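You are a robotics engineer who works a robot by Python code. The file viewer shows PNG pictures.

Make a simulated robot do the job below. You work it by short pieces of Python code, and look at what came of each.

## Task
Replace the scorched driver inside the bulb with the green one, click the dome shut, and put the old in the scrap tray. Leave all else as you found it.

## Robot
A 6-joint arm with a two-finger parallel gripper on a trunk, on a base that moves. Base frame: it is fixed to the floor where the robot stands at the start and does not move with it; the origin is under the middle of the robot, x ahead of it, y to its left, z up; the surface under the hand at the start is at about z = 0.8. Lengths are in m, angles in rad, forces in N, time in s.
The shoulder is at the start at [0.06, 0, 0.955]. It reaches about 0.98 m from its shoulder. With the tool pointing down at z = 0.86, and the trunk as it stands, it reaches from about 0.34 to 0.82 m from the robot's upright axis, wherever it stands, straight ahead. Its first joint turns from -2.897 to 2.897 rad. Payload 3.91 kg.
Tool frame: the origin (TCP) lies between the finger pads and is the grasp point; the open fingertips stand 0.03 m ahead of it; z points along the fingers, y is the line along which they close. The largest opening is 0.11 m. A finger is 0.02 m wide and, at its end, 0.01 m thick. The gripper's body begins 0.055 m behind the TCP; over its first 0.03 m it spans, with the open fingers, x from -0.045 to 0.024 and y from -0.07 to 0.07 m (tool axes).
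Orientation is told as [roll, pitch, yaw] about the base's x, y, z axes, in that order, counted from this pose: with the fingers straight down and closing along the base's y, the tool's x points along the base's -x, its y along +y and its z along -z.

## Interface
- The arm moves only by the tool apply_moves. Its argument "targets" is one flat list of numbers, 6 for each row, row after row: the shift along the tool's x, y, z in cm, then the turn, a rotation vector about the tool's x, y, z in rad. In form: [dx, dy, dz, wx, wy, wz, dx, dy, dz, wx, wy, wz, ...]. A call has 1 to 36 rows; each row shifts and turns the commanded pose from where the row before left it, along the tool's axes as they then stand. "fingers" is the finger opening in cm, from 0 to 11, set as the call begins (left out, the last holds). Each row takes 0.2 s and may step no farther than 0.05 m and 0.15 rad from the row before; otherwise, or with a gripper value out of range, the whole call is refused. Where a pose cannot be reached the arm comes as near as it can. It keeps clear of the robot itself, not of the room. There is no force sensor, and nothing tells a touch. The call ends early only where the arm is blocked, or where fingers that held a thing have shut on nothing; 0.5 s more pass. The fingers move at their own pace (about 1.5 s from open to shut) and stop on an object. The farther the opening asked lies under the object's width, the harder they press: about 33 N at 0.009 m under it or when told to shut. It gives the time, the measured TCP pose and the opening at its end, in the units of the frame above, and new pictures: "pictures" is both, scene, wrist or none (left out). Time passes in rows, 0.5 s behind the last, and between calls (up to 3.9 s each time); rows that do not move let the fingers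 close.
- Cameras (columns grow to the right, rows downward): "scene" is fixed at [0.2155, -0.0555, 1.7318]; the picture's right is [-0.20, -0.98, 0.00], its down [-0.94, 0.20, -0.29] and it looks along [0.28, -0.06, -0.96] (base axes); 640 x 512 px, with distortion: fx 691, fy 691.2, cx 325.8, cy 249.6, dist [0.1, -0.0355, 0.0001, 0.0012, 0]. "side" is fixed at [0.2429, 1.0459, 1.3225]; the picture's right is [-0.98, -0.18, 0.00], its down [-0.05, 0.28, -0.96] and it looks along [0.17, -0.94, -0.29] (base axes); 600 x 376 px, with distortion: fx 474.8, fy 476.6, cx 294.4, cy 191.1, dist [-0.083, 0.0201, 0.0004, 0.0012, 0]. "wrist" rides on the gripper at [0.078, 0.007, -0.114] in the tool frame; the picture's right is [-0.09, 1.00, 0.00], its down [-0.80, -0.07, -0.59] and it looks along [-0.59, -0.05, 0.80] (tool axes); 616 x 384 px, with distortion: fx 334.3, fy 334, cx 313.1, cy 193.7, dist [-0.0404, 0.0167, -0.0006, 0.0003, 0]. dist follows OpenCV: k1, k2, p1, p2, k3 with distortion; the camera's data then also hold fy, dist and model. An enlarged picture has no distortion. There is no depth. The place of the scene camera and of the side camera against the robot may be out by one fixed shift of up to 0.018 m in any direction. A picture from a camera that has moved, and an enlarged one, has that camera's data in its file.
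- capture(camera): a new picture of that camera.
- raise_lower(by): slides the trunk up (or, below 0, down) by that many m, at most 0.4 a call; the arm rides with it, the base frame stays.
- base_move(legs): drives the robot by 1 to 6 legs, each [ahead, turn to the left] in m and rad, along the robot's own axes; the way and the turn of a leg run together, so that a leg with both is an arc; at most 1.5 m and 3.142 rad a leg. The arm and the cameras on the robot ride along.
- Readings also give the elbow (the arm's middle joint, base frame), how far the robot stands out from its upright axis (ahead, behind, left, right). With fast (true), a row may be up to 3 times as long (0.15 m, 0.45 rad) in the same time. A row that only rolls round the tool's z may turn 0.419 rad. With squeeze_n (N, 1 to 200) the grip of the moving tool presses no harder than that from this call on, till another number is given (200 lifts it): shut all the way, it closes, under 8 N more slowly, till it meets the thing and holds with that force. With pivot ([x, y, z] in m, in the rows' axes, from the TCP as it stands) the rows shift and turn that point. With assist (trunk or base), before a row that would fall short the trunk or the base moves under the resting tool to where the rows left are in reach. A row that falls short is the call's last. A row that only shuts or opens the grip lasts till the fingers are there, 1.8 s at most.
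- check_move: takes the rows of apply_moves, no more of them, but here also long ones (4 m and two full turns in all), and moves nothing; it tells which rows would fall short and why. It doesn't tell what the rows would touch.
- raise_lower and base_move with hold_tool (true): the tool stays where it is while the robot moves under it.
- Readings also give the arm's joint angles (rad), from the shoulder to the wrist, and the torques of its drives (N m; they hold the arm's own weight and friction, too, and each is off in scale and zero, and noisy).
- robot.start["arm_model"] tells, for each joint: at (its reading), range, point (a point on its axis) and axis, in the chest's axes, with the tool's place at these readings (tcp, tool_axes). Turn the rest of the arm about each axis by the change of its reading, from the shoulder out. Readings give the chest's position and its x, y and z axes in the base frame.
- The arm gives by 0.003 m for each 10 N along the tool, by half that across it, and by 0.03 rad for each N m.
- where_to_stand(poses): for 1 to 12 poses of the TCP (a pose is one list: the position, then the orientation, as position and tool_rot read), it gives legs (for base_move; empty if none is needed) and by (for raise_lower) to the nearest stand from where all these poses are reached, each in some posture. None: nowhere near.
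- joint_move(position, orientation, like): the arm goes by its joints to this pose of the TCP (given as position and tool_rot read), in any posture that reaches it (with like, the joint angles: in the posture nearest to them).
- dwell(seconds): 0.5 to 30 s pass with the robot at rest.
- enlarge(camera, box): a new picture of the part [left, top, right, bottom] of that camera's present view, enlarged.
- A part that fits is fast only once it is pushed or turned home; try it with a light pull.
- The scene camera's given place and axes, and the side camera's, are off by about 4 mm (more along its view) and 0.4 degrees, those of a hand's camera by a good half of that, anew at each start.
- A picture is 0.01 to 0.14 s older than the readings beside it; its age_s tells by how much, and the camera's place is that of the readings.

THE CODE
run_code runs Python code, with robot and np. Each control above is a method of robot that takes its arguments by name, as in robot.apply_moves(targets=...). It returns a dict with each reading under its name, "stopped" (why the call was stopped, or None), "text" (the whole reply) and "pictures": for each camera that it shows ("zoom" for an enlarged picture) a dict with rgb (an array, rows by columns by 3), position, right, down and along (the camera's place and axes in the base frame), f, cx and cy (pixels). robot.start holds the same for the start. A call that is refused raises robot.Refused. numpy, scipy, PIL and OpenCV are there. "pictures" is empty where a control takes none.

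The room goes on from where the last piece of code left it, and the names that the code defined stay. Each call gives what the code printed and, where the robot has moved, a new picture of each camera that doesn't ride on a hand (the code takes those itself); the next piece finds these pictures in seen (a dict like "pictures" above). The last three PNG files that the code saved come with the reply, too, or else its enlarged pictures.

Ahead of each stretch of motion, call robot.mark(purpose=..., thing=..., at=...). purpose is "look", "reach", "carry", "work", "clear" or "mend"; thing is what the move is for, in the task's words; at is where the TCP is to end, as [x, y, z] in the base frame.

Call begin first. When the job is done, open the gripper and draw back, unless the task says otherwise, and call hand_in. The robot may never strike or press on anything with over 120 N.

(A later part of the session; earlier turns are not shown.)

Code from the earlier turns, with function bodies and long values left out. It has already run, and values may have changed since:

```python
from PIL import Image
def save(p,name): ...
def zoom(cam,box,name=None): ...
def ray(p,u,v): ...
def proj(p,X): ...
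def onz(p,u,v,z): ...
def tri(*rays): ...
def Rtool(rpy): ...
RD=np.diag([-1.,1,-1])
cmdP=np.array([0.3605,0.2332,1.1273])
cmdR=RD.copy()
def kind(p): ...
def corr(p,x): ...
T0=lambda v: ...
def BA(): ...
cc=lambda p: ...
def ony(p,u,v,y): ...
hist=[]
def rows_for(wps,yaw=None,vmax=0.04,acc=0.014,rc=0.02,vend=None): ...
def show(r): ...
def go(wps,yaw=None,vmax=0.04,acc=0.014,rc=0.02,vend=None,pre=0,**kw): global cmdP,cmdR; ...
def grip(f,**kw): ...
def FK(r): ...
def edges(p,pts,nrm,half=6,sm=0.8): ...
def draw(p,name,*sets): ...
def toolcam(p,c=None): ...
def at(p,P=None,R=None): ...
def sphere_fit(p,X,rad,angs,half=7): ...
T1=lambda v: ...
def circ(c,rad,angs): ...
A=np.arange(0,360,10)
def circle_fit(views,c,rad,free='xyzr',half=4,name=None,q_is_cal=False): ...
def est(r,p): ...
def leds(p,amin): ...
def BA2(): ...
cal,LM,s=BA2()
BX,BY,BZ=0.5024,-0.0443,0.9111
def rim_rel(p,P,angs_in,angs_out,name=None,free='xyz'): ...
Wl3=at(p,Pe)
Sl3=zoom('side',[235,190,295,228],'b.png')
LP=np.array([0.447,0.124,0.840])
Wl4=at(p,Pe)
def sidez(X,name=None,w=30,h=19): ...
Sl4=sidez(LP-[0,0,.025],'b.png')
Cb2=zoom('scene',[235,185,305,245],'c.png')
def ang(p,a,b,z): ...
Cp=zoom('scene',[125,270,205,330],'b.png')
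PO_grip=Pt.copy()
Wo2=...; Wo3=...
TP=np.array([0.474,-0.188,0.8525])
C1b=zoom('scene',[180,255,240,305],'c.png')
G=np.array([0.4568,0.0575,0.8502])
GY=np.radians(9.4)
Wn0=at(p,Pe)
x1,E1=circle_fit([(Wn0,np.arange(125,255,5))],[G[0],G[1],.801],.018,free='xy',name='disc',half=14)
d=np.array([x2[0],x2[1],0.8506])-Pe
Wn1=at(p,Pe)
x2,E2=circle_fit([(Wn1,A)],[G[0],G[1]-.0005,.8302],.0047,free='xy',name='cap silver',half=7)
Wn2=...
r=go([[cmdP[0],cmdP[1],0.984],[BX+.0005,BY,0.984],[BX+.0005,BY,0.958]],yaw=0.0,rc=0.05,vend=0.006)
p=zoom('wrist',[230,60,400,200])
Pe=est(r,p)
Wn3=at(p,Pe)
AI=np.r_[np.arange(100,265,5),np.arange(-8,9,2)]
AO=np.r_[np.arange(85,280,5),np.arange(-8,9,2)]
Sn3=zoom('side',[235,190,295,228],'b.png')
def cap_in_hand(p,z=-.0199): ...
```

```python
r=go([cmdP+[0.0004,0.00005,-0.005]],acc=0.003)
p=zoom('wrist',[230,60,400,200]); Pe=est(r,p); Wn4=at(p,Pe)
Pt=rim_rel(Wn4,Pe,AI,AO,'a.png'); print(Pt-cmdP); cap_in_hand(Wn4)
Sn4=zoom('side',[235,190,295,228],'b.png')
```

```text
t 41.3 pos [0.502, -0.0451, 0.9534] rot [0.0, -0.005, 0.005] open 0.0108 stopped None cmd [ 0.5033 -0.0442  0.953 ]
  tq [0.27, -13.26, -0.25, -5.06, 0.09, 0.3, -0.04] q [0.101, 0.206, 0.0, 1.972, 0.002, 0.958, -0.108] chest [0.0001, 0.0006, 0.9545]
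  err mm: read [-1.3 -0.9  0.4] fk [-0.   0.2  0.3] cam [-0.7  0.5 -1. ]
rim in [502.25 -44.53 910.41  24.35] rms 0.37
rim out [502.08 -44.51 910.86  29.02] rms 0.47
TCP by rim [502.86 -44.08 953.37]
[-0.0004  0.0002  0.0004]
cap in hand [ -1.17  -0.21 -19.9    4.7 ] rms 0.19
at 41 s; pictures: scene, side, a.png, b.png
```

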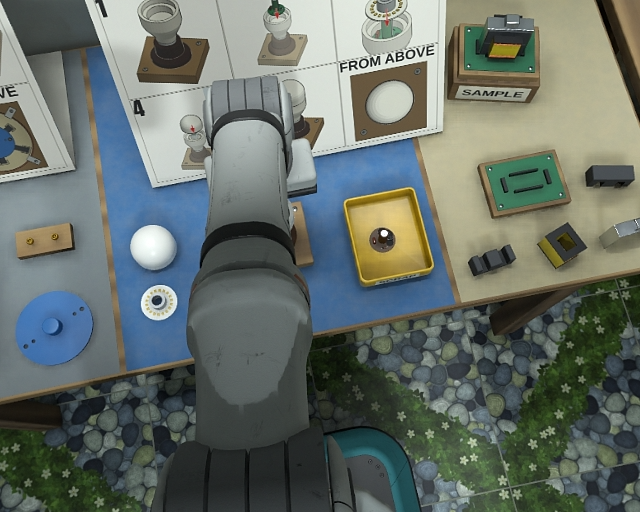

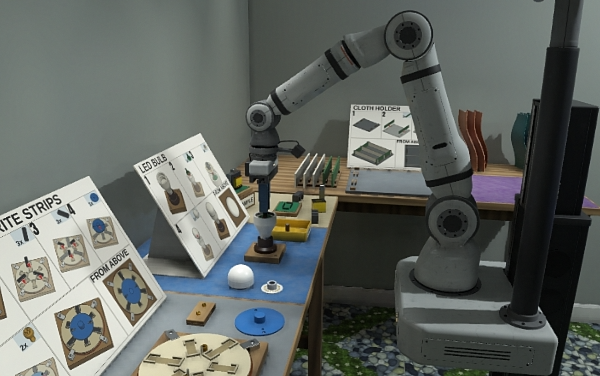

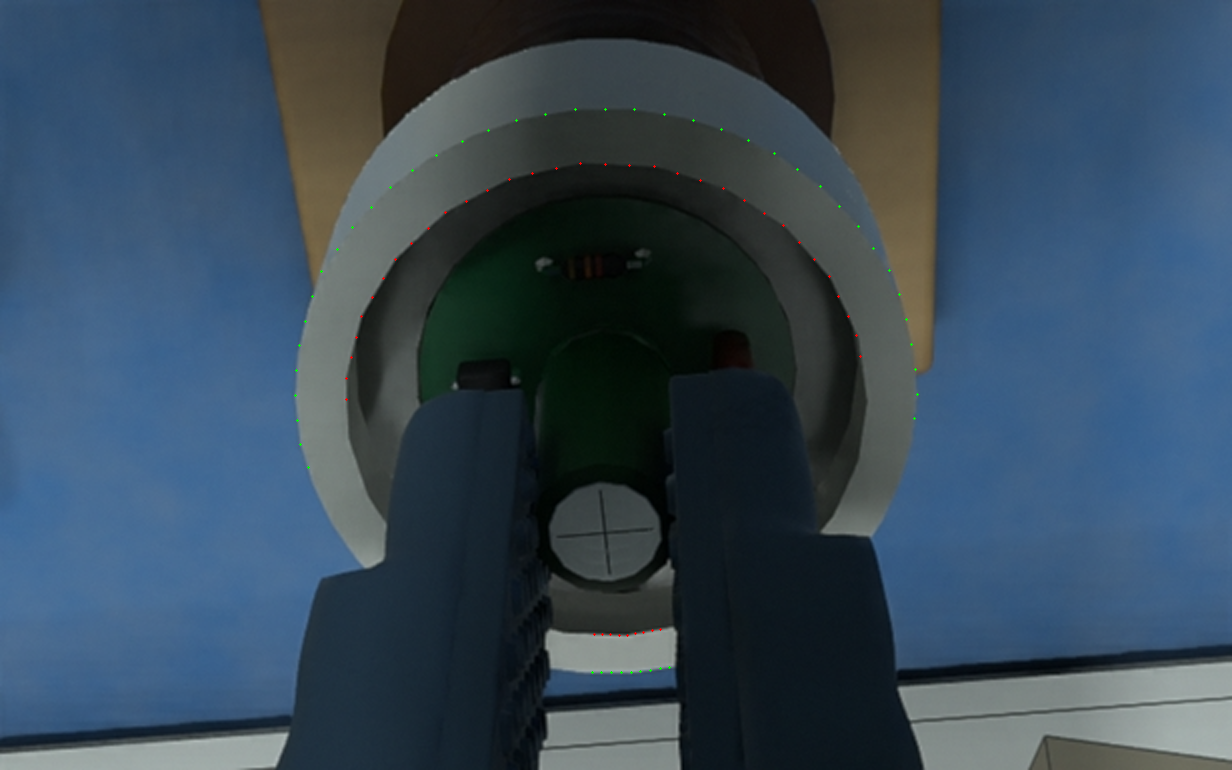

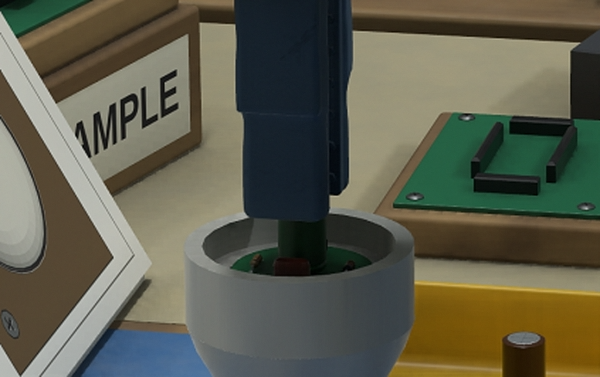

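```python
def gam(p,g=0.5):
    q=dict(p); q['rgb']=(255*(p['rgb']/255.)**g).astype(np.uint8); return q
p=zoom('wrist',[262,82,364,146]); Wn5=gam(at(p,Pt))
xd,E=circle_fit([(Wn5,np.arange(88,280,4))],Pt+[-.001,0,-.049],.018,free='xyz',name='disc',half=5)
xd2,E=circle_fit([(Wn5,np.arange(88,280,4))],Pt+[-.001,0,-.049],.018,free='xy',name='disc',half=5)
save(Wn5,'a.png')
draw(Wn5,'b.png',E[0],proj(cc(Wn5),circ([BX,BY,.9029],.01848,np.arange(88,280,4))))
q=cc(Sn3)
for nm,p_,ul,ur,v in (('green',Sn3,278.5,326.5,225),('old seated',Sl3,275,324,235)):
    E,st=edges(p_,np.array([[ul,v+k] for k in range(-8,9,2)]+[[ur,v+k] for k in range(-8,9,2)],float),np.array([[1,0.]]*18),3)
    um=(np.median(E[:9,0])+np.median(E[9:,0]))/2; print(nm,um,ony(cc(p_),um,v,BY))
```

```text
disc [500.25 -44.   908.17  18.  ] rms 0.87
disc [501.59 -44.11 904.37  18.  ] rms 0.83
green 301.1781489752616 [ 0.5021 -0.0443  0.9161]
old seated 299.16968054237907 [ 0.5026 -0.0443  0.9133]
at 41 s; pictures: a.png, b.png
```

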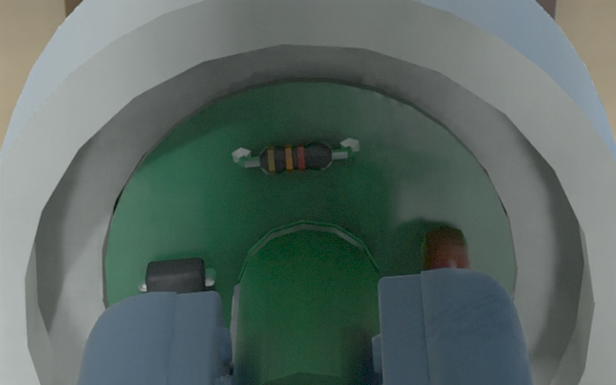

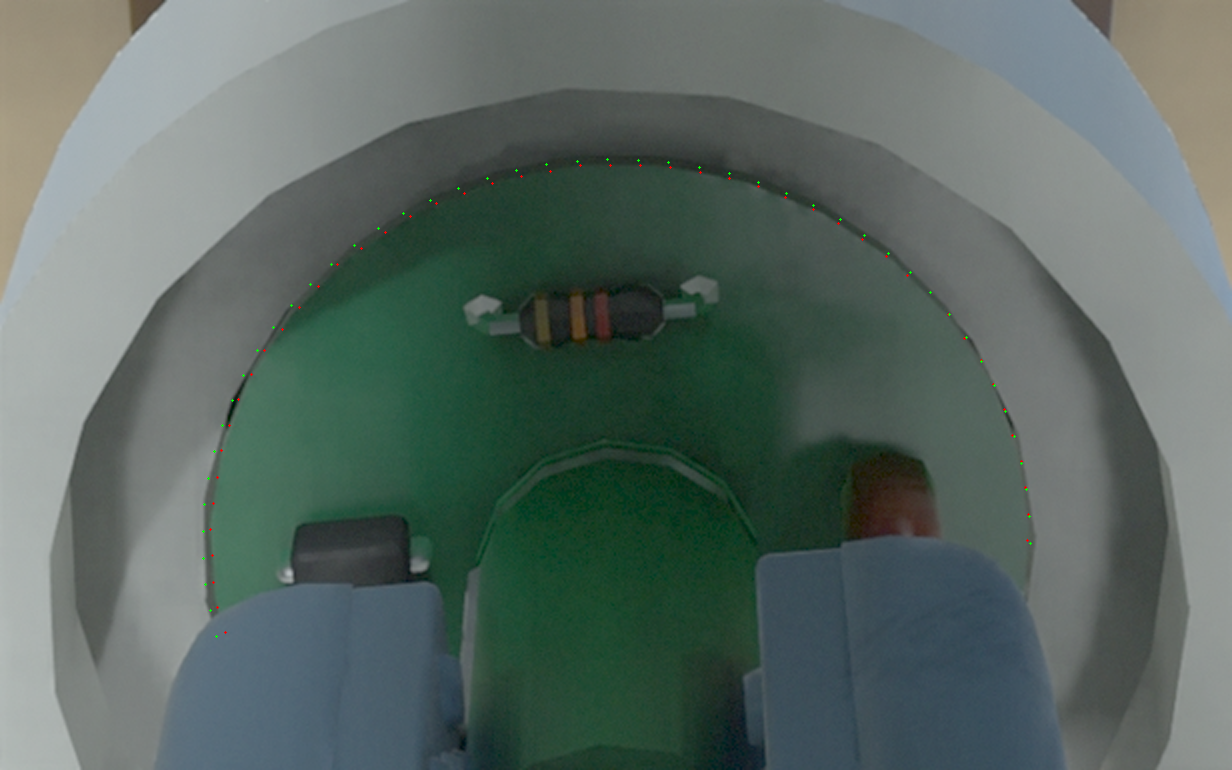

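```python
r=go([cmdP+[0.0008,-0.00015,0.0]],acc=0.003)
p=zoom('wrist',[230,60,400,200]); Pe=est(r,p); Wn4=at(p,Pe)
Pt=rim_rel(Wn4,Pe,AI,AO); print(Pt-cmdP); cap_in_hand(Wn4)
save(gam(zoom('wrist',[262,82,364,146])),'a.png')
```

```text
t 41.5 pos [0.5021, -0.0451, 0.9534] rot [0.0, -0.005, 0.005] open 0.0108 stopped None cmd [ 0.5041 -0.0444  0.953 ]
  tq [0.28, -12.69, -0.08, -6.14, 0.03, 0.2, -0.06] q [0.101, 0.206, 0.0, 1.972, 0.002, 0.958, -0.108] chest [-0.0001, 0.0006, 0.9545]
  err mm: read [-2.  -0.7  0.4] fk [-1.   0.4  0.4] cam [-1.6  0.6 -1.1]
rim in [502.17 -44.53 910.38  24.35] rms 0.38
rim out [502.   -44.5  910.83  29.02] rms 0.48
TCP by rim [502.87 -44.08 953.39]
[-0.0012  0.0003  0.0004]
cap in hand [ -1.17  -0.22 -19.9    4.7 ] rms 0.19
at 42 s; pictures: scene, side, a.png
```

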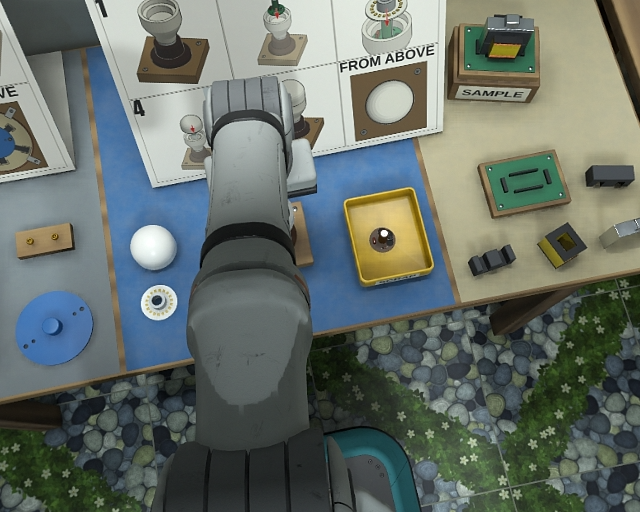

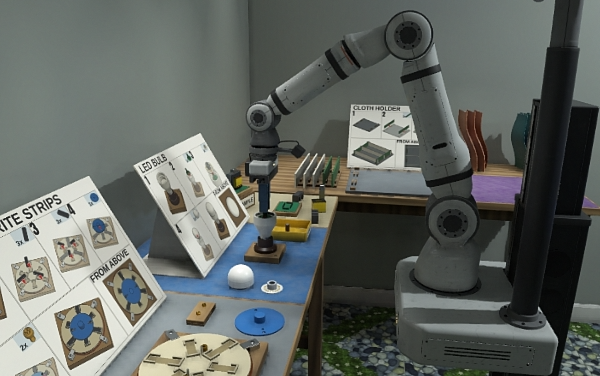

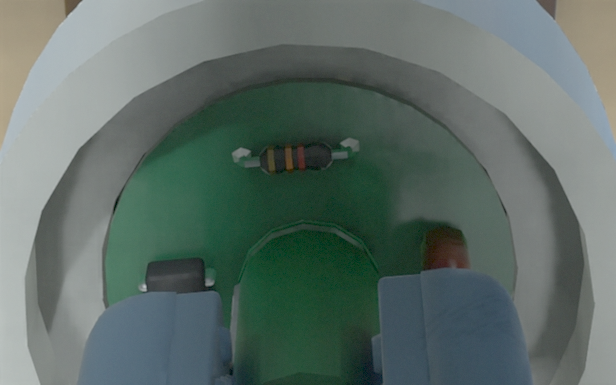

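```python
r=go([cmdP+[-0.0003,0,0.0026]],acc=0.006)
p=zoom('wrist',[230,60,400,200]); Pe=est(r,p); Wn4=at(p,Pe)
Pt=rim_rel(Wn4,Pe,AI,AO); print(Pt-cmdP); cap_in_hand(Wn4)
save(gam(zoom('wrist',[262,82,364,146])),'a.png')
def side_cap(v=235,ul=277,ur=325):
    p_=zoom('side',[235,190,295,228],'b.png')
    E,st=edges(p_,np.array([[ul,v+k] for k in range(-8,9,2)]+[[ur,v+k] for k in range(-8,9,2)],float),np.array([[1,0.]]*18),6)
    um=(np.median(E[:9,0])+np.median(E[9:,0]))/2; print('side cap',um,ony(cc(p_),um,v,BY))
side_cap()
```

```text
t 42.1 pos [0.5042, -0.0448, 0.9549] rot [0.0, -0.003, 0.005] open 0.0108 stopped None cmd [ 0.5038 -0.0444  0.9556]
  tq [0.43, -14.1, -0.39, -7.27, -0.04, 0.03, -0.03] q [0.101, 0.206, 0.0, 1.969, 0.002, 0.963, -0.108] chest [-0.0001, 0.0006, 0.9544]
  err mm: read [ 0.4 -0.4 -0.7] fk [-0.6  0.4 -1.3] cam [-2.  -0.4 -2.7]
rim in [502.49 -44.74 910.14  24.35] rms 0.37
rim out [502.3  -44.74 910.65  29.02] rms 0.43
TCP by rim [503.08 -44.09 954.73]
[-0.0007  0.0003 -0.0009]
cap in hand [ -1.17  -0.21 -19.9    4.7 ] rms 0.19
side cap 302.0895151887933 [ 0.5019 -0.0443  0.9134]
at 42 s; pictures: scene, side, a.png, b.png
```

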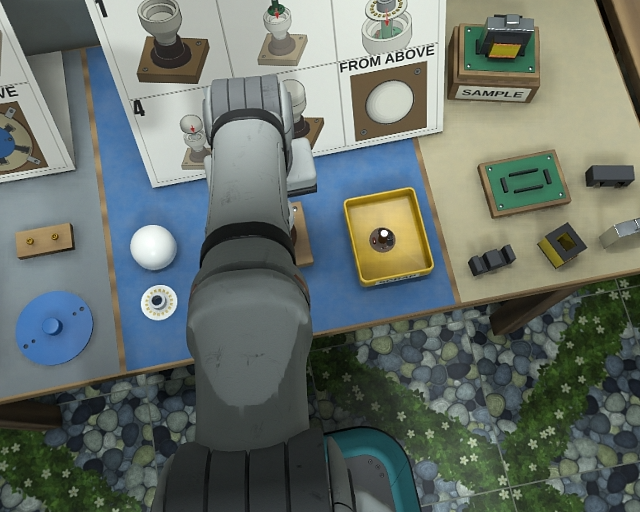

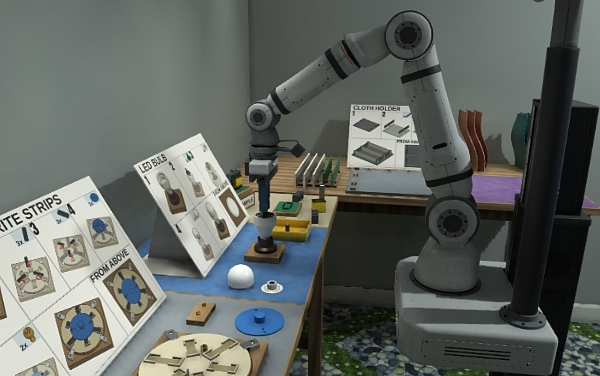

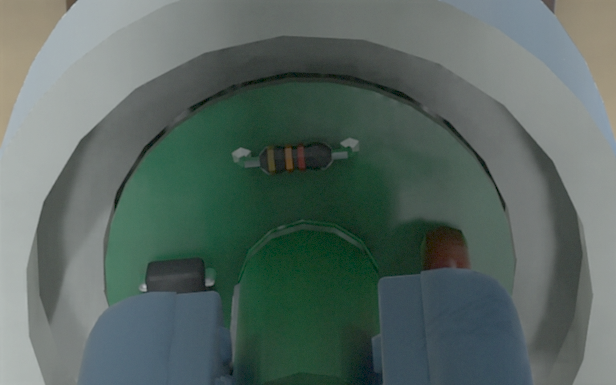

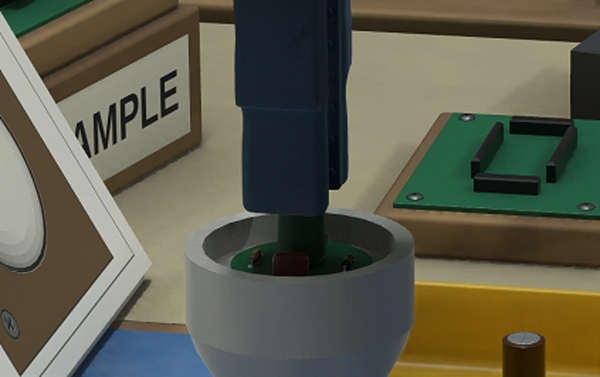

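```python
def steps(ds,**kw):
    global cmdP
    rows=[np.r_[cmdR.T@np.array(d,float)/10,0,0,0] for d in ds]   # mm, base axes
    r=robot.apply_moves(targets=[float(v) for v in np.concatenate(rows)],**kw)
    cmdP=cmdP+np.sum(ds,axis=0)/1000; hist.append((cmdP.copy(),r)); show(r); return r
r=steps([[0.7,-0.1,-0.3],[0,0,-1.5],[0,0,-2.0]])
p=zoom('wrist',[230,60,400,200]); Pe=est(r,p); Wn4=at(p,Pe)
Pt=rim_rel(Wn4,Pe,AI,AO); print(Pt-cmdP); cap_in_hand(Wn4)
save(gam(zoom('wrist',[262,82,364,146])),'a.png')
side_cap(240)
```

```text
t 42.9 pos [0.5034, -0.0463, 0.9519] rot [0.0, -0.003, 0.005] open 0.0108 stopped None cmd [ 0.5045 -0.0445  0.9518]
  tq [0.5, -13.36, -0.37, -6.75, -0.02, -0.05, -0.05] q [0.101, 0.209, 0.0, 1.972, 0.002, 0.956, -0.106] chest [0.0001, 0.0006, 0.9544]
  err mm: read [-1.1 -1.8  0.1] fk [-0.8  0.4  0.1] cam [-1.2 -0.1 -1.2]
rim in [502.41 -45.24 910.43  24.35] rms 0.37
rim out [502.26 -45.22 910.84  29.02] rms 0.44
TCP by rim [503.52 -44.08 951.92]
[-0.001   0.0004  0.0001]
cap in hand [ -1.17  -0.21 -19.9    4.7 ] rms 0.19
side cap 298.97133818534564 [ 0.5027 -0.0443  0.912 ]
at 43 s; pictures: scene, side, a.png, b.png
```

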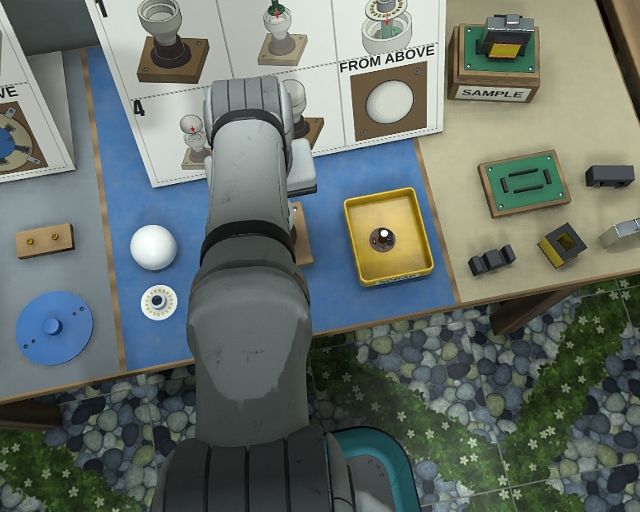

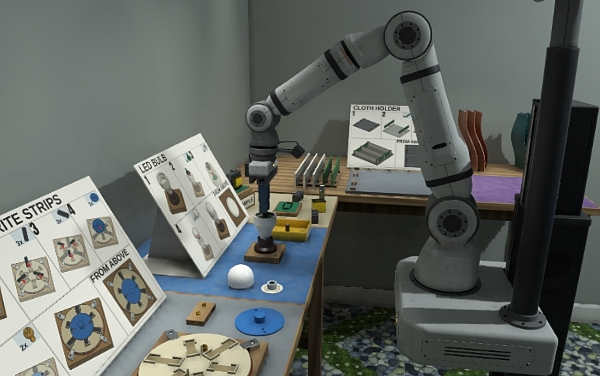

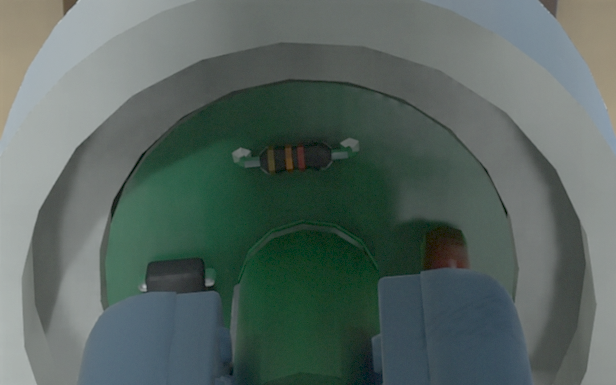

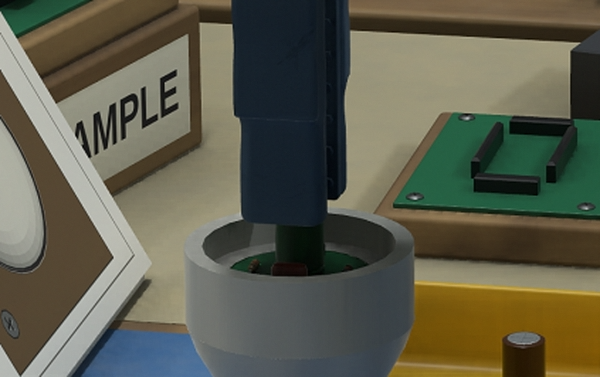

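```python
robot.mark(purpose='work',thing='green driver',at=[0.5035,BY,0.942])
r=steps([[0,0,-2],[0,0,-3.5],[0,0,-3.5],[0,0,-2.5],[0,0,-1.5],[0,0,-1]])
p=zoom('wrist',[230,60,400,200],'a.png'); Pe=est(r,p); Wn6=at(p,Pe)
Pt=rim_rel(Wn6,Pe,AI,AO); print(Pt-cmdP); cap_in_hand(Wn6)
Image.fromarray(np.vstack([gam(Wo2)['rgb'],gam(Wn6)['rgb']])).save('a.png')
```

```text
t 44.5 pos [0.5035, -0.0444, 0.9413] rot [-0.001, -0.004, -0.003] open 0.0108 stopped None cmd [ 0.5045 -0.0445  0.9378]
  tq [-0.12, -9.5, -0.39, -3.92, 0.02, -0.13, -0.05] q [0.099, 0.225, 0.0, 1.983, -0.002, 0.932, -0.098] chest [-0.0005, 0.0007, 0.9545]
  err mm: read [-1.   0.1  3.5] fk [-0.9  0.7  3.9] cam [-1.4  0.9  3.8]
rim in [501.83 -44.42 910.59  24.35] rms 0.41
rim out [501.64 -44.39 911.09  29.02] rms 0.43
TCP by rim [504.07 -43.81 941.78]
[-0.0004  0.0007  0.004 ]
cap in hand [ -1.17  -0.21 -19.9    4.7 ] rms 0.19
at 44 s; pictures: scene, side, a.png
```

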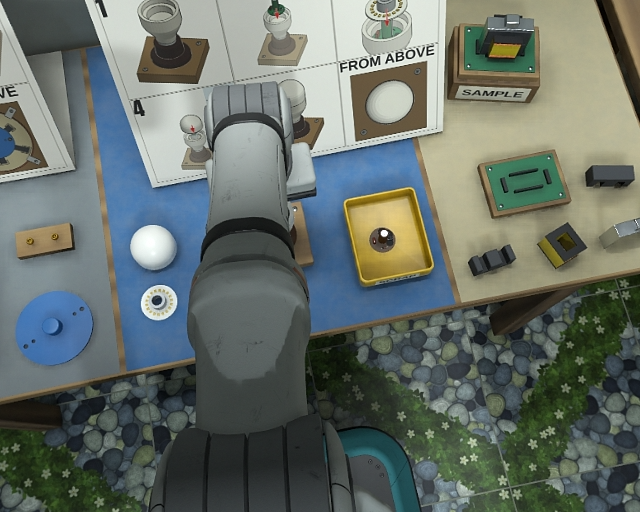

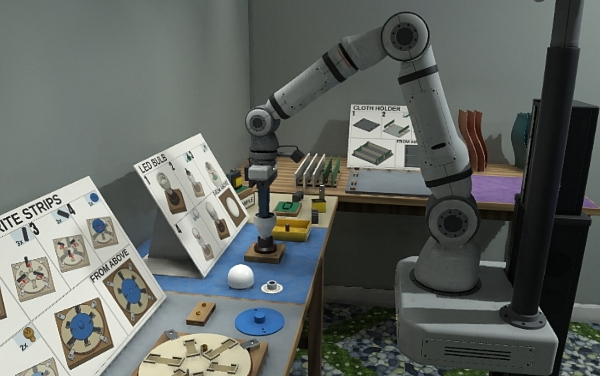

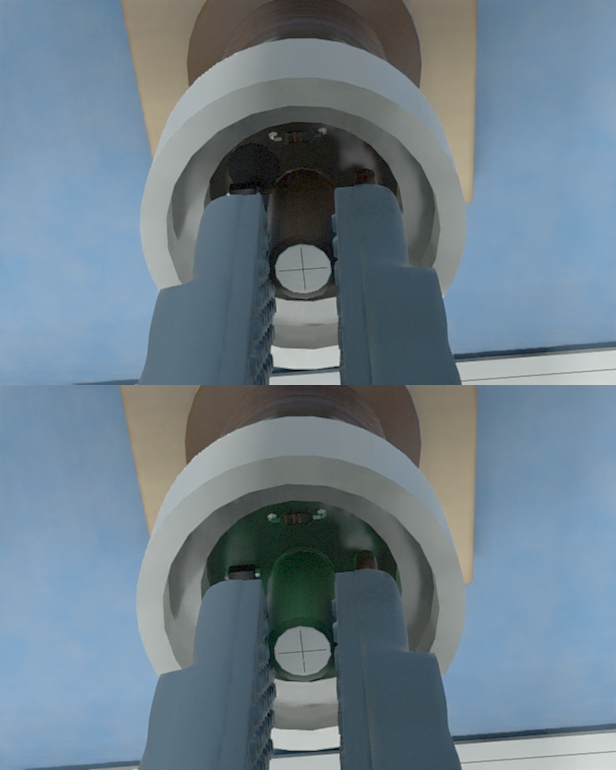

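```python
pc,E=circle_fit([(Cp,A)],[*onz(cc(Cp),254,255,.8138)[:2],.8138],.0105,free='xyr',name='collar on mat')
pd_,E=circle_fit([(Cp,A)],[*onz(cc(Cp),271,275,.8008)[:2],.8008],.024,free='xyr',name='plate on mat')
ph,E=circle_fit([(Cp,A)],pc[:3],.0069,free='xyr',name='hole')
robot.mark(purpose='clear',thing='green driver',at=[BX,BY,0.965])
r=steps([[0,0,3.3],[0,0,0.1],[0,0,0.1],[0,0,0.5],[0,0,8],[0,0,15]],fingers=3.4)
LG=np.array([pc[0],pc[1],0.8382])
robot.mark(purpose='reach',thing='LED plate',at=LG.tolist())
r=go([[LG[0],LG[1],0.972],LG+[0,0,.006]],rc=0.07,vend=0.007)
p=zoom('wrist',[230,60,400,200]); Pe=est(r,p); Wp0=at(p,Pe)
x2,E2=circle_fit([(Wp0,A)],pc[:3],ph[3],free='xy',name='hole',half=9); print(x2[:3]-Pe)
draw(Wp0,'a.png',E2[0])
Sp=zoom('side',[235,190,295,228]); Cb4=zoom('scene',[235,185,305,245],'c.png')
Image.fromarray(np.vstack([Sl3['rgb'],Sp['rgb']])).save('b.png')
```

```text
collar on mat [448.22 124.61 813.8   10.5 ] rms 0.45
plate on mat [448.18 124.65 800.8   24.04] rms 0.17
hole [448.21 124.62 813.8    6.91] rms 0.12
t 46.1 pos [0.5064, -0.0444, 0.942] rot [-0.003, 0.021, 0.0] open 0.0246 stopped None cmd [ 0.5045 -0.0445  0.9648]
  tq [-0.49, -38.04, -0.45, -22.8, 0.1, 1.06, 0.0] q [0.099, 0.223, 0.0, 1.977, -0.003, 0.958, -0.094] chest [0.0032, -0.001, 0.9544]
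t 49.3 pos [0.4458, 0.1247, 0.844] rot [-0.002, -0.004, -0.002] open 0.0341 stopped None cmd [0.4482 0.1246 0.8442]
  tq [0.7, -14.25, -0.28, -4.75, 0.02, 0.06, -0.06] q [-0.314, 0.305, 0.0, 2.203, -0.003, 0.632, 0.319] chest [-0.0009, -0.0003, 0.9544]
  err mm: read [-2.4  0.1 -0.2] fk [-2.8  0.1 -0.3] cam [-2.8  1.4 -0.5]
hole [447.05 123.62 813.8    6.91] rms 0.09
[ 0.0015 -0.0015 -0.0301]
at 49 s; pictures: scene, side, a.png, c.png, b.png
```

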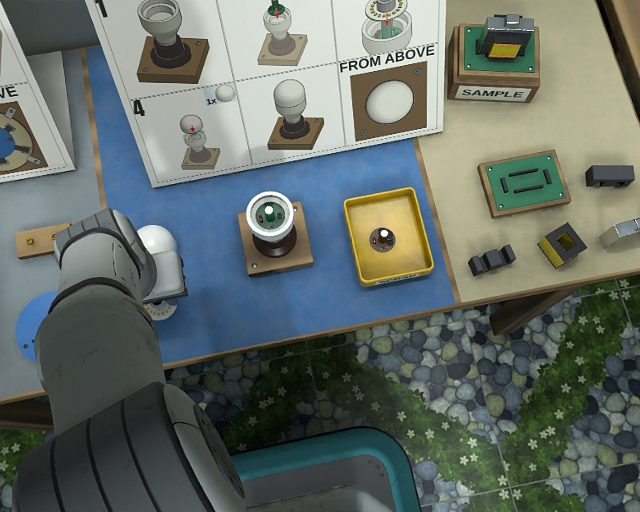

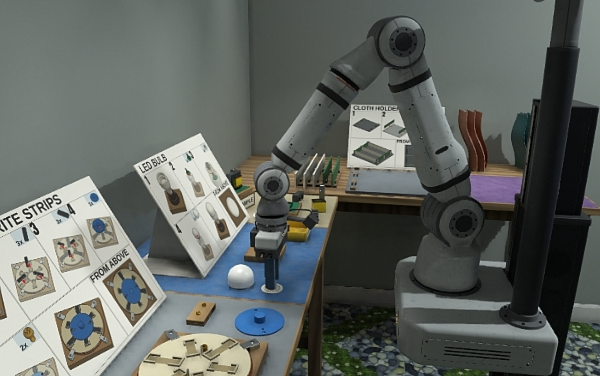

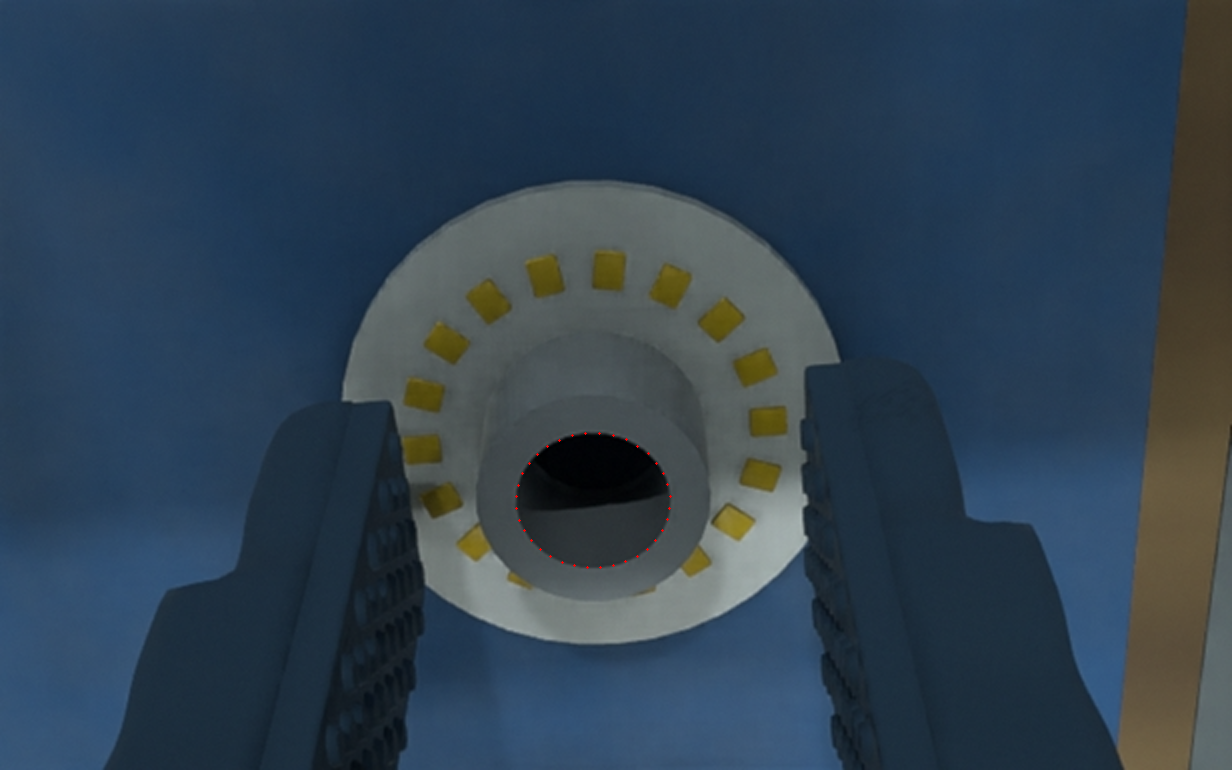

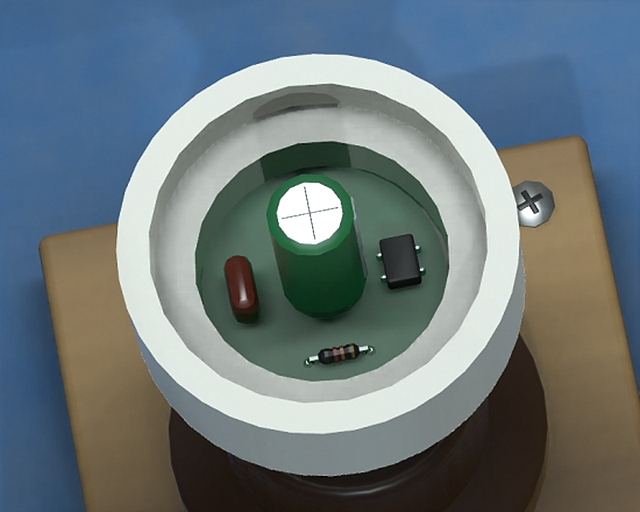

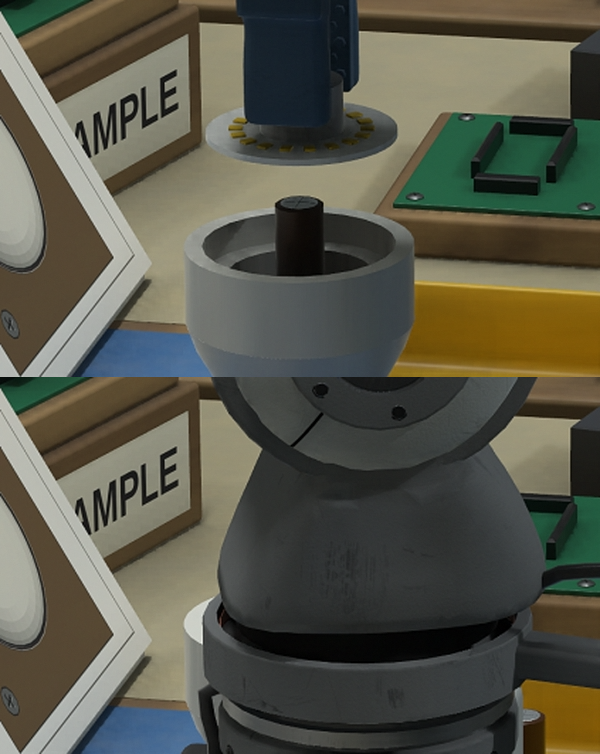

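```python
print(r['text'])
for nm,p_ in (('before',Cb2),('now',Cb4)):
    circle_fit([(p_,A)],[BX,BY,BZ],.02902,free='xy',name=nm+' rim')
    circle_fit([(p_,A)],[BX,BY,.922],.0047,free='xyr',name=nm+' cap',half=6)
zoom('scene',[110,150,470,340],'a.png')
Image.fromarray(np.hstack([gam(Cb2,.7)['rgb'],gam(Cb4,.7)['rgb']])).save('b.png')
def hole_in_hand(p,z=-.0248):
    q=at(p,[0,0,0],RD); x,E=circle_fit([(q,A)],[0,0,z],.00691,free='xy',name='hole in hand',half=7); return x[:3]
hole_in_hand(Wl3);hole_in_hand(Wl4);
```

```text
time: 49.3
position: [0.4458, 0.1247, 0.844]
tool_rot: [-0.002, -0.004, -0.002]
opening: 0.0341
joint angles: [-0.314, 0.305, 0.0, 2.203, -0.003, 0.632, 0.319]
joint torques: [0.7, -14.25, -0.28, -4.75, 0.02, 0.06, -0.06]
elbow: [0.2088, 0.0496, 1.3226]
joints allow a turn about the tool's z of: [2.618, -3.316]
trunk travel left (down, up): [-0.38, 0.23]
robot x, y, heading: [0.0046, -0.0007, -0.002]
stands out: [0.502, 0.26, 0.263, 0.263]
chest position: [-0.0009, -0.0003, 0.9544]
chest axes: [[1.0, 0.0, 0.0], [0.0, 1.0, 0.0], [0.0, 0.0, 1.0]]
before rim [502.34 -44.31 911.1   29.02] rms 0.23
before cap [502.19 -44.23 922.     4.65] rms 0.26
now rim [502.34 -44.31 911.1   29.02] rms 0.23
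now cap [502.86 -44.02 922.     4.65] rms 0.26
hole in hand [  0.3   -0.12 -24.8    6.91] rms 0.47
hole in hand [  0.41  -0.18 -24.8    6.91] rms 0.11
at 49 s; pictures: a.png, b.png
```

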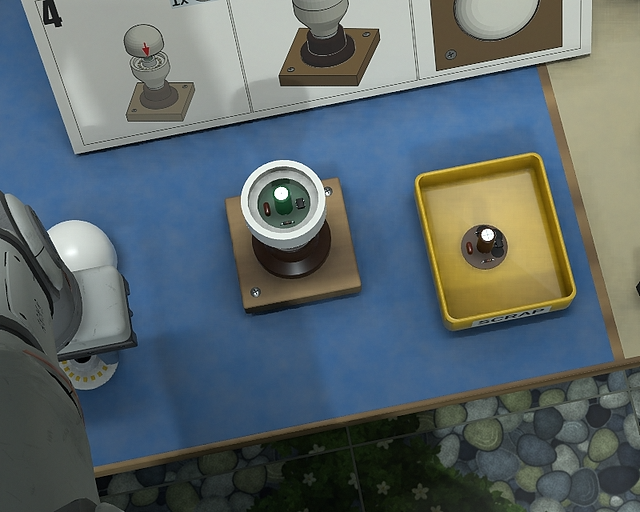

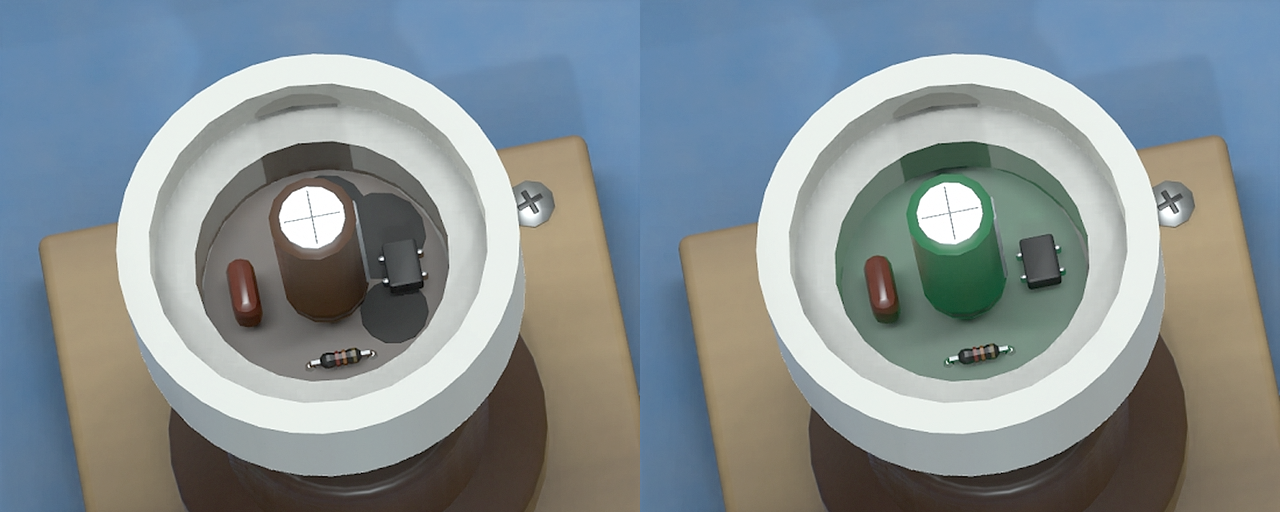

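```python
r=go([cmdP+[0.0014,-0.0014,-0.0052]],acc=0.006,fingers=2.9)
p=zoom('wrist',[230,60,400,200]); Pe=est(r,p); Wp1=at(p,Pe)
x2,E2=circle_fit([(Wp1,A)],[.4471,.1236,.8138],ph[3],free='xy',name='hole',half=9); print(x2[:3]-Pe)
x3,E3=circle_fit([(Wp1,np.r_[np.arange(-30,31,4),np.arange(110,250,5)])],[x2[0],x2[1],.8008],.02404,free='xyz',name='plate',half=3); print(x3[:3]-Pe)
draw(Wp1,'a.png',E2[0],E3[0])
Sp1=sidez(LP-[0,0,.025]); Image.fromarray(np.vstack([Sl4['rgb'],Sp1['rgb']])).save('b.png')
```

```text
t 50.1 pos [0.449, 0.1238, 0.8387] rot [-0.002, -0.004, -0.002] open 0.0292 stopped None cmd [0.4496 0.1232 0.839 ]
  tq [0.17, -14.97, -0.27, -4.78, -0.05, 0.01, 0.01] q [-0.309, 0.318, 0.0, 2.203, -0.003, 0.618, 0.314] chest [-0.0008, -0.0003, 0.9544]
  err mm: read [-0.6  0.6 -0.3] fk [-2.2  0.  -0.4] cam [-1.4  1.3 -1.4]
hole [447.5  123.8  813.8    6.91] rms 0.1
[-0.0007 -0.0001 -0.0245]
plate [446.8  123.92 801.53  24.04] rms 0.61
[-0.0014  0.0001 -0.0368]
at 50 s; pictures: scene, side, a.png, b.png
```

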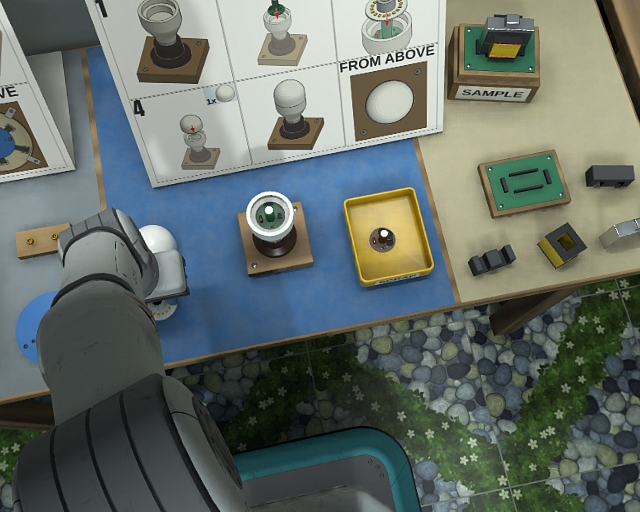

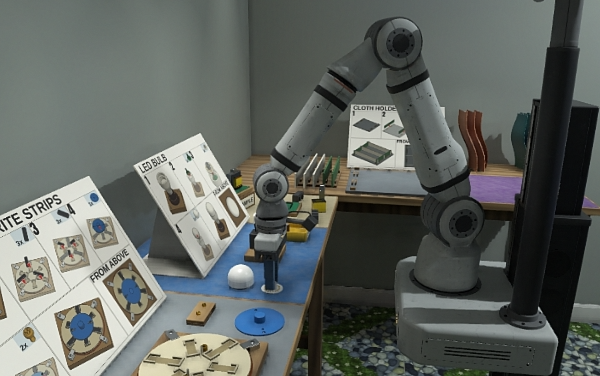

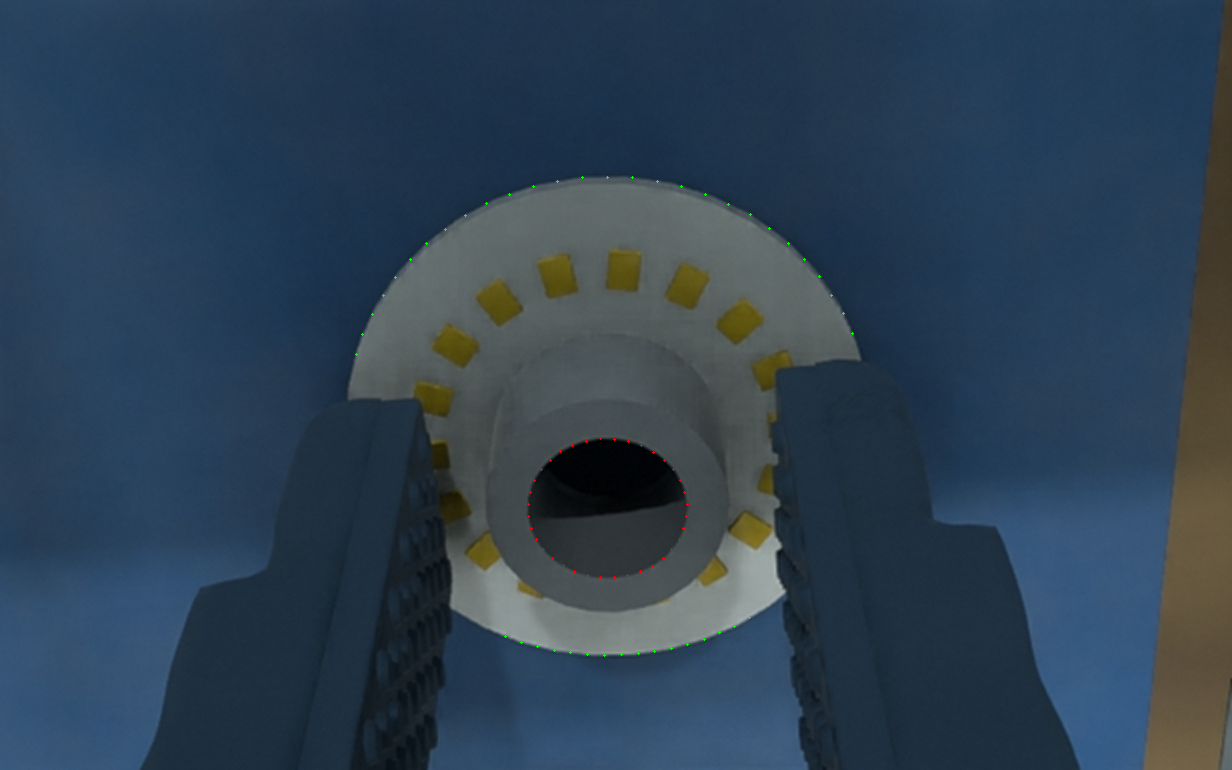

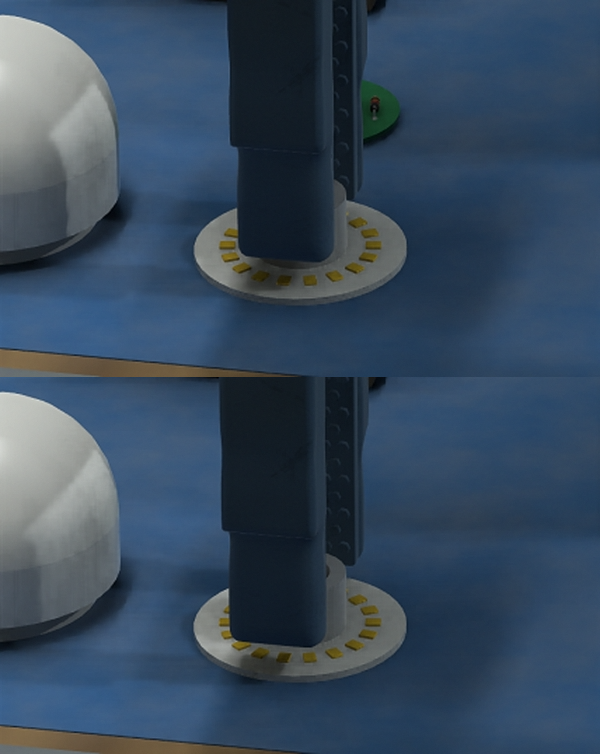

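```python
r=grip(1.2)
assert 0.017<r['opening']<0.022
robot.mark(purpose='carry',thing='LED plate',at=[BX+.0007,BY,0.9425])
r=go([[cmdP[0],cmdP[1],0.988],[BX+.0012,BY,0.988],[BX+.0012,BY,0.967]],rc=0.07,vend=0.006)
p=zoom('wrist',[230,60,400,200]); Pe=est(r,p); Wp2=at(p,Pe)
Pt=rim_rel(Wp2,Pe,np.arange(125,240,4),np.arange(105,260,4),'a.png',free='xy'); print(Pt-cmdP); hole_in_hand(Wp2)
Sp2=zoom('side',[235,190,295,228]); Image.fromarray(np.vstack([Sl3['rgb'],Sp2['rgb']])).save('b.png')
```

```text
t 51.1 pos [0.4483, 0.1216, 0.8384] rot [-0.002, -0.004, -0.002] open 0.02 stopped None cmd [0.4496 0.1232 0.839 ]
  tq [0.37, -15.03, -0.31, -5.33, 0.06, 0.07, -0.04] q [-0.307, 0.318, 0.0, 2.203, -0.003, 0.62, 0.311] chest [-0.0008, -0.0003, 0.9544]
t 54.1 pos [0.5031, -0.0455, 0.9657] rot [-0.002, -0.004, -0.002] open 0.02 stopped None cmd [ 0.5036 -0.0443  0.967 ]
  tq [0.11, -14.04, -0.22, -7.09, 0.01, 0.03, -0.03] q [0.101, 0.19, 0.0, 1.953, -0.002, 0.995, -0.098] chest [-0.0007, -0.0003, 0.9544]
  err mm: read [-0.5 -1.2 -1.3] fk [-1.7 -1.3 -0.4] cam [-1.4  0.2 -1. ]
rim in [501.79 -44.75 911.1   24.35] rms 0.33
rim out [501.77 -44.77 911.1   29.02] rms 0.56
TCP by rim [503.04 -44.61 966.08]
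[-0.0006 -0.0003 -0.0009]
hole in hand [ -0.32  -0.11 -24.8    6.91] rms 0.53
at 54 s; pictures: scene, side, a.png, b.png
```

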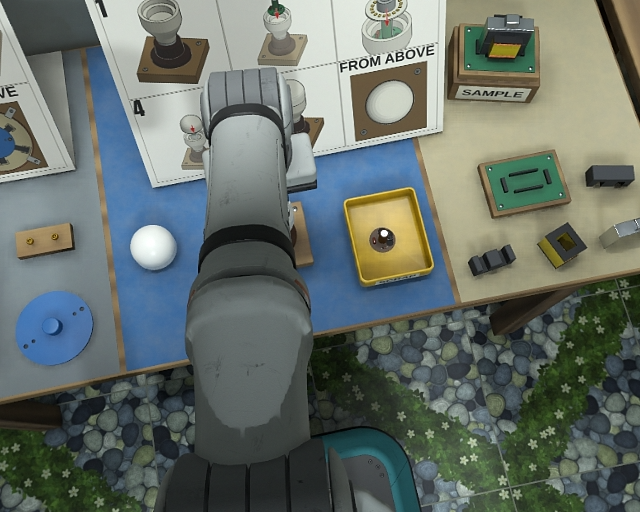

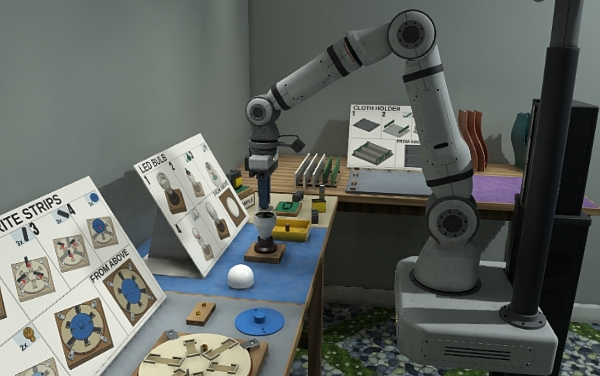

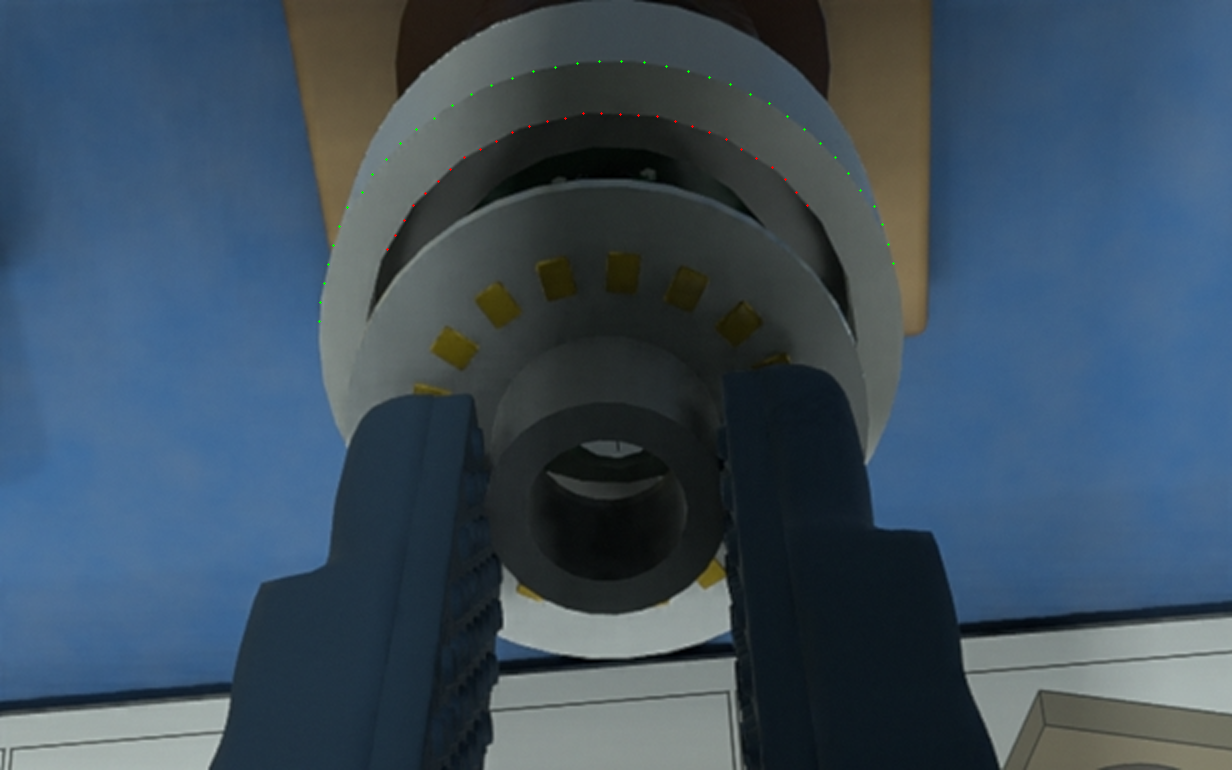

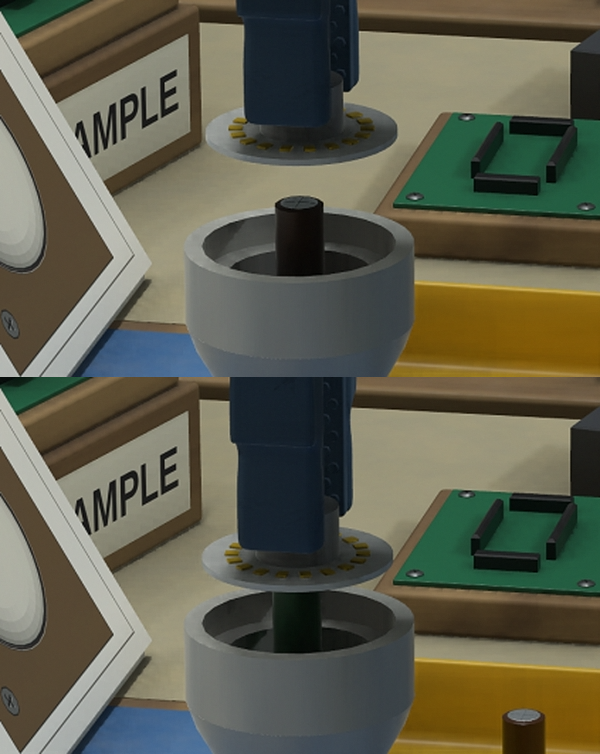

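```python
def plate_state(ai=np.arange(125,240,4),ao=np.arange(100,265,4)):
    p=zoom('wrist',[230,60,400,200]); Pe=est(r,p); W=at(p,Pe)
    Pt=rim_rel(W,Pe,ai,ao,free='xy'); print('  -cmd',Pt-cmdP); hole_in_hand(W)
    save(gam(W,.7),'a.png')
    S=zoom('side',[235,190,295,228],'b.png')
    return Pt,W,S
r=steps([[0.15,0.6,-1],[0,0,-2],[0,0,-2.2],[0,0,-2]])
Pt,Wp3,Sp3=plate_state()
```

```text
t 55.3 pos [0.5037, -0.0428, 0.9589] rot [-0.002, -0.004, -0.002] open 0.02 stopped None cmd [ 0.5037 -0.0437  0.9598]
  tq [0.38, -13.68, -0.46, -7.18, -0.01, 0.08, 0.02] q [0.098, 0.199, 0.0, 1.962, -0.002, 0.977, -0.096] chest [-0.0007, -0.0003, 0.9544]
  err mm: read [-0.   0.9 -0.9] fk [-1.3 -0.6 -0.2] cam [-0.9 -0.3 -2.2]
rim in [502.13 -44.54 911.1   24.35] rms 0.35
rim out [502.15 -44.55 911.1   29.02] rms 0.52
TCP by rim [503.25 -43.43 958.69]
  -cmd [-0.0005  0.0003 -0.0011]
hole in hand [ -0.29  -0.2  -24.8    6.91] rms 0.61
at 55 s; pictures: scene, side, a.png, b.png
```

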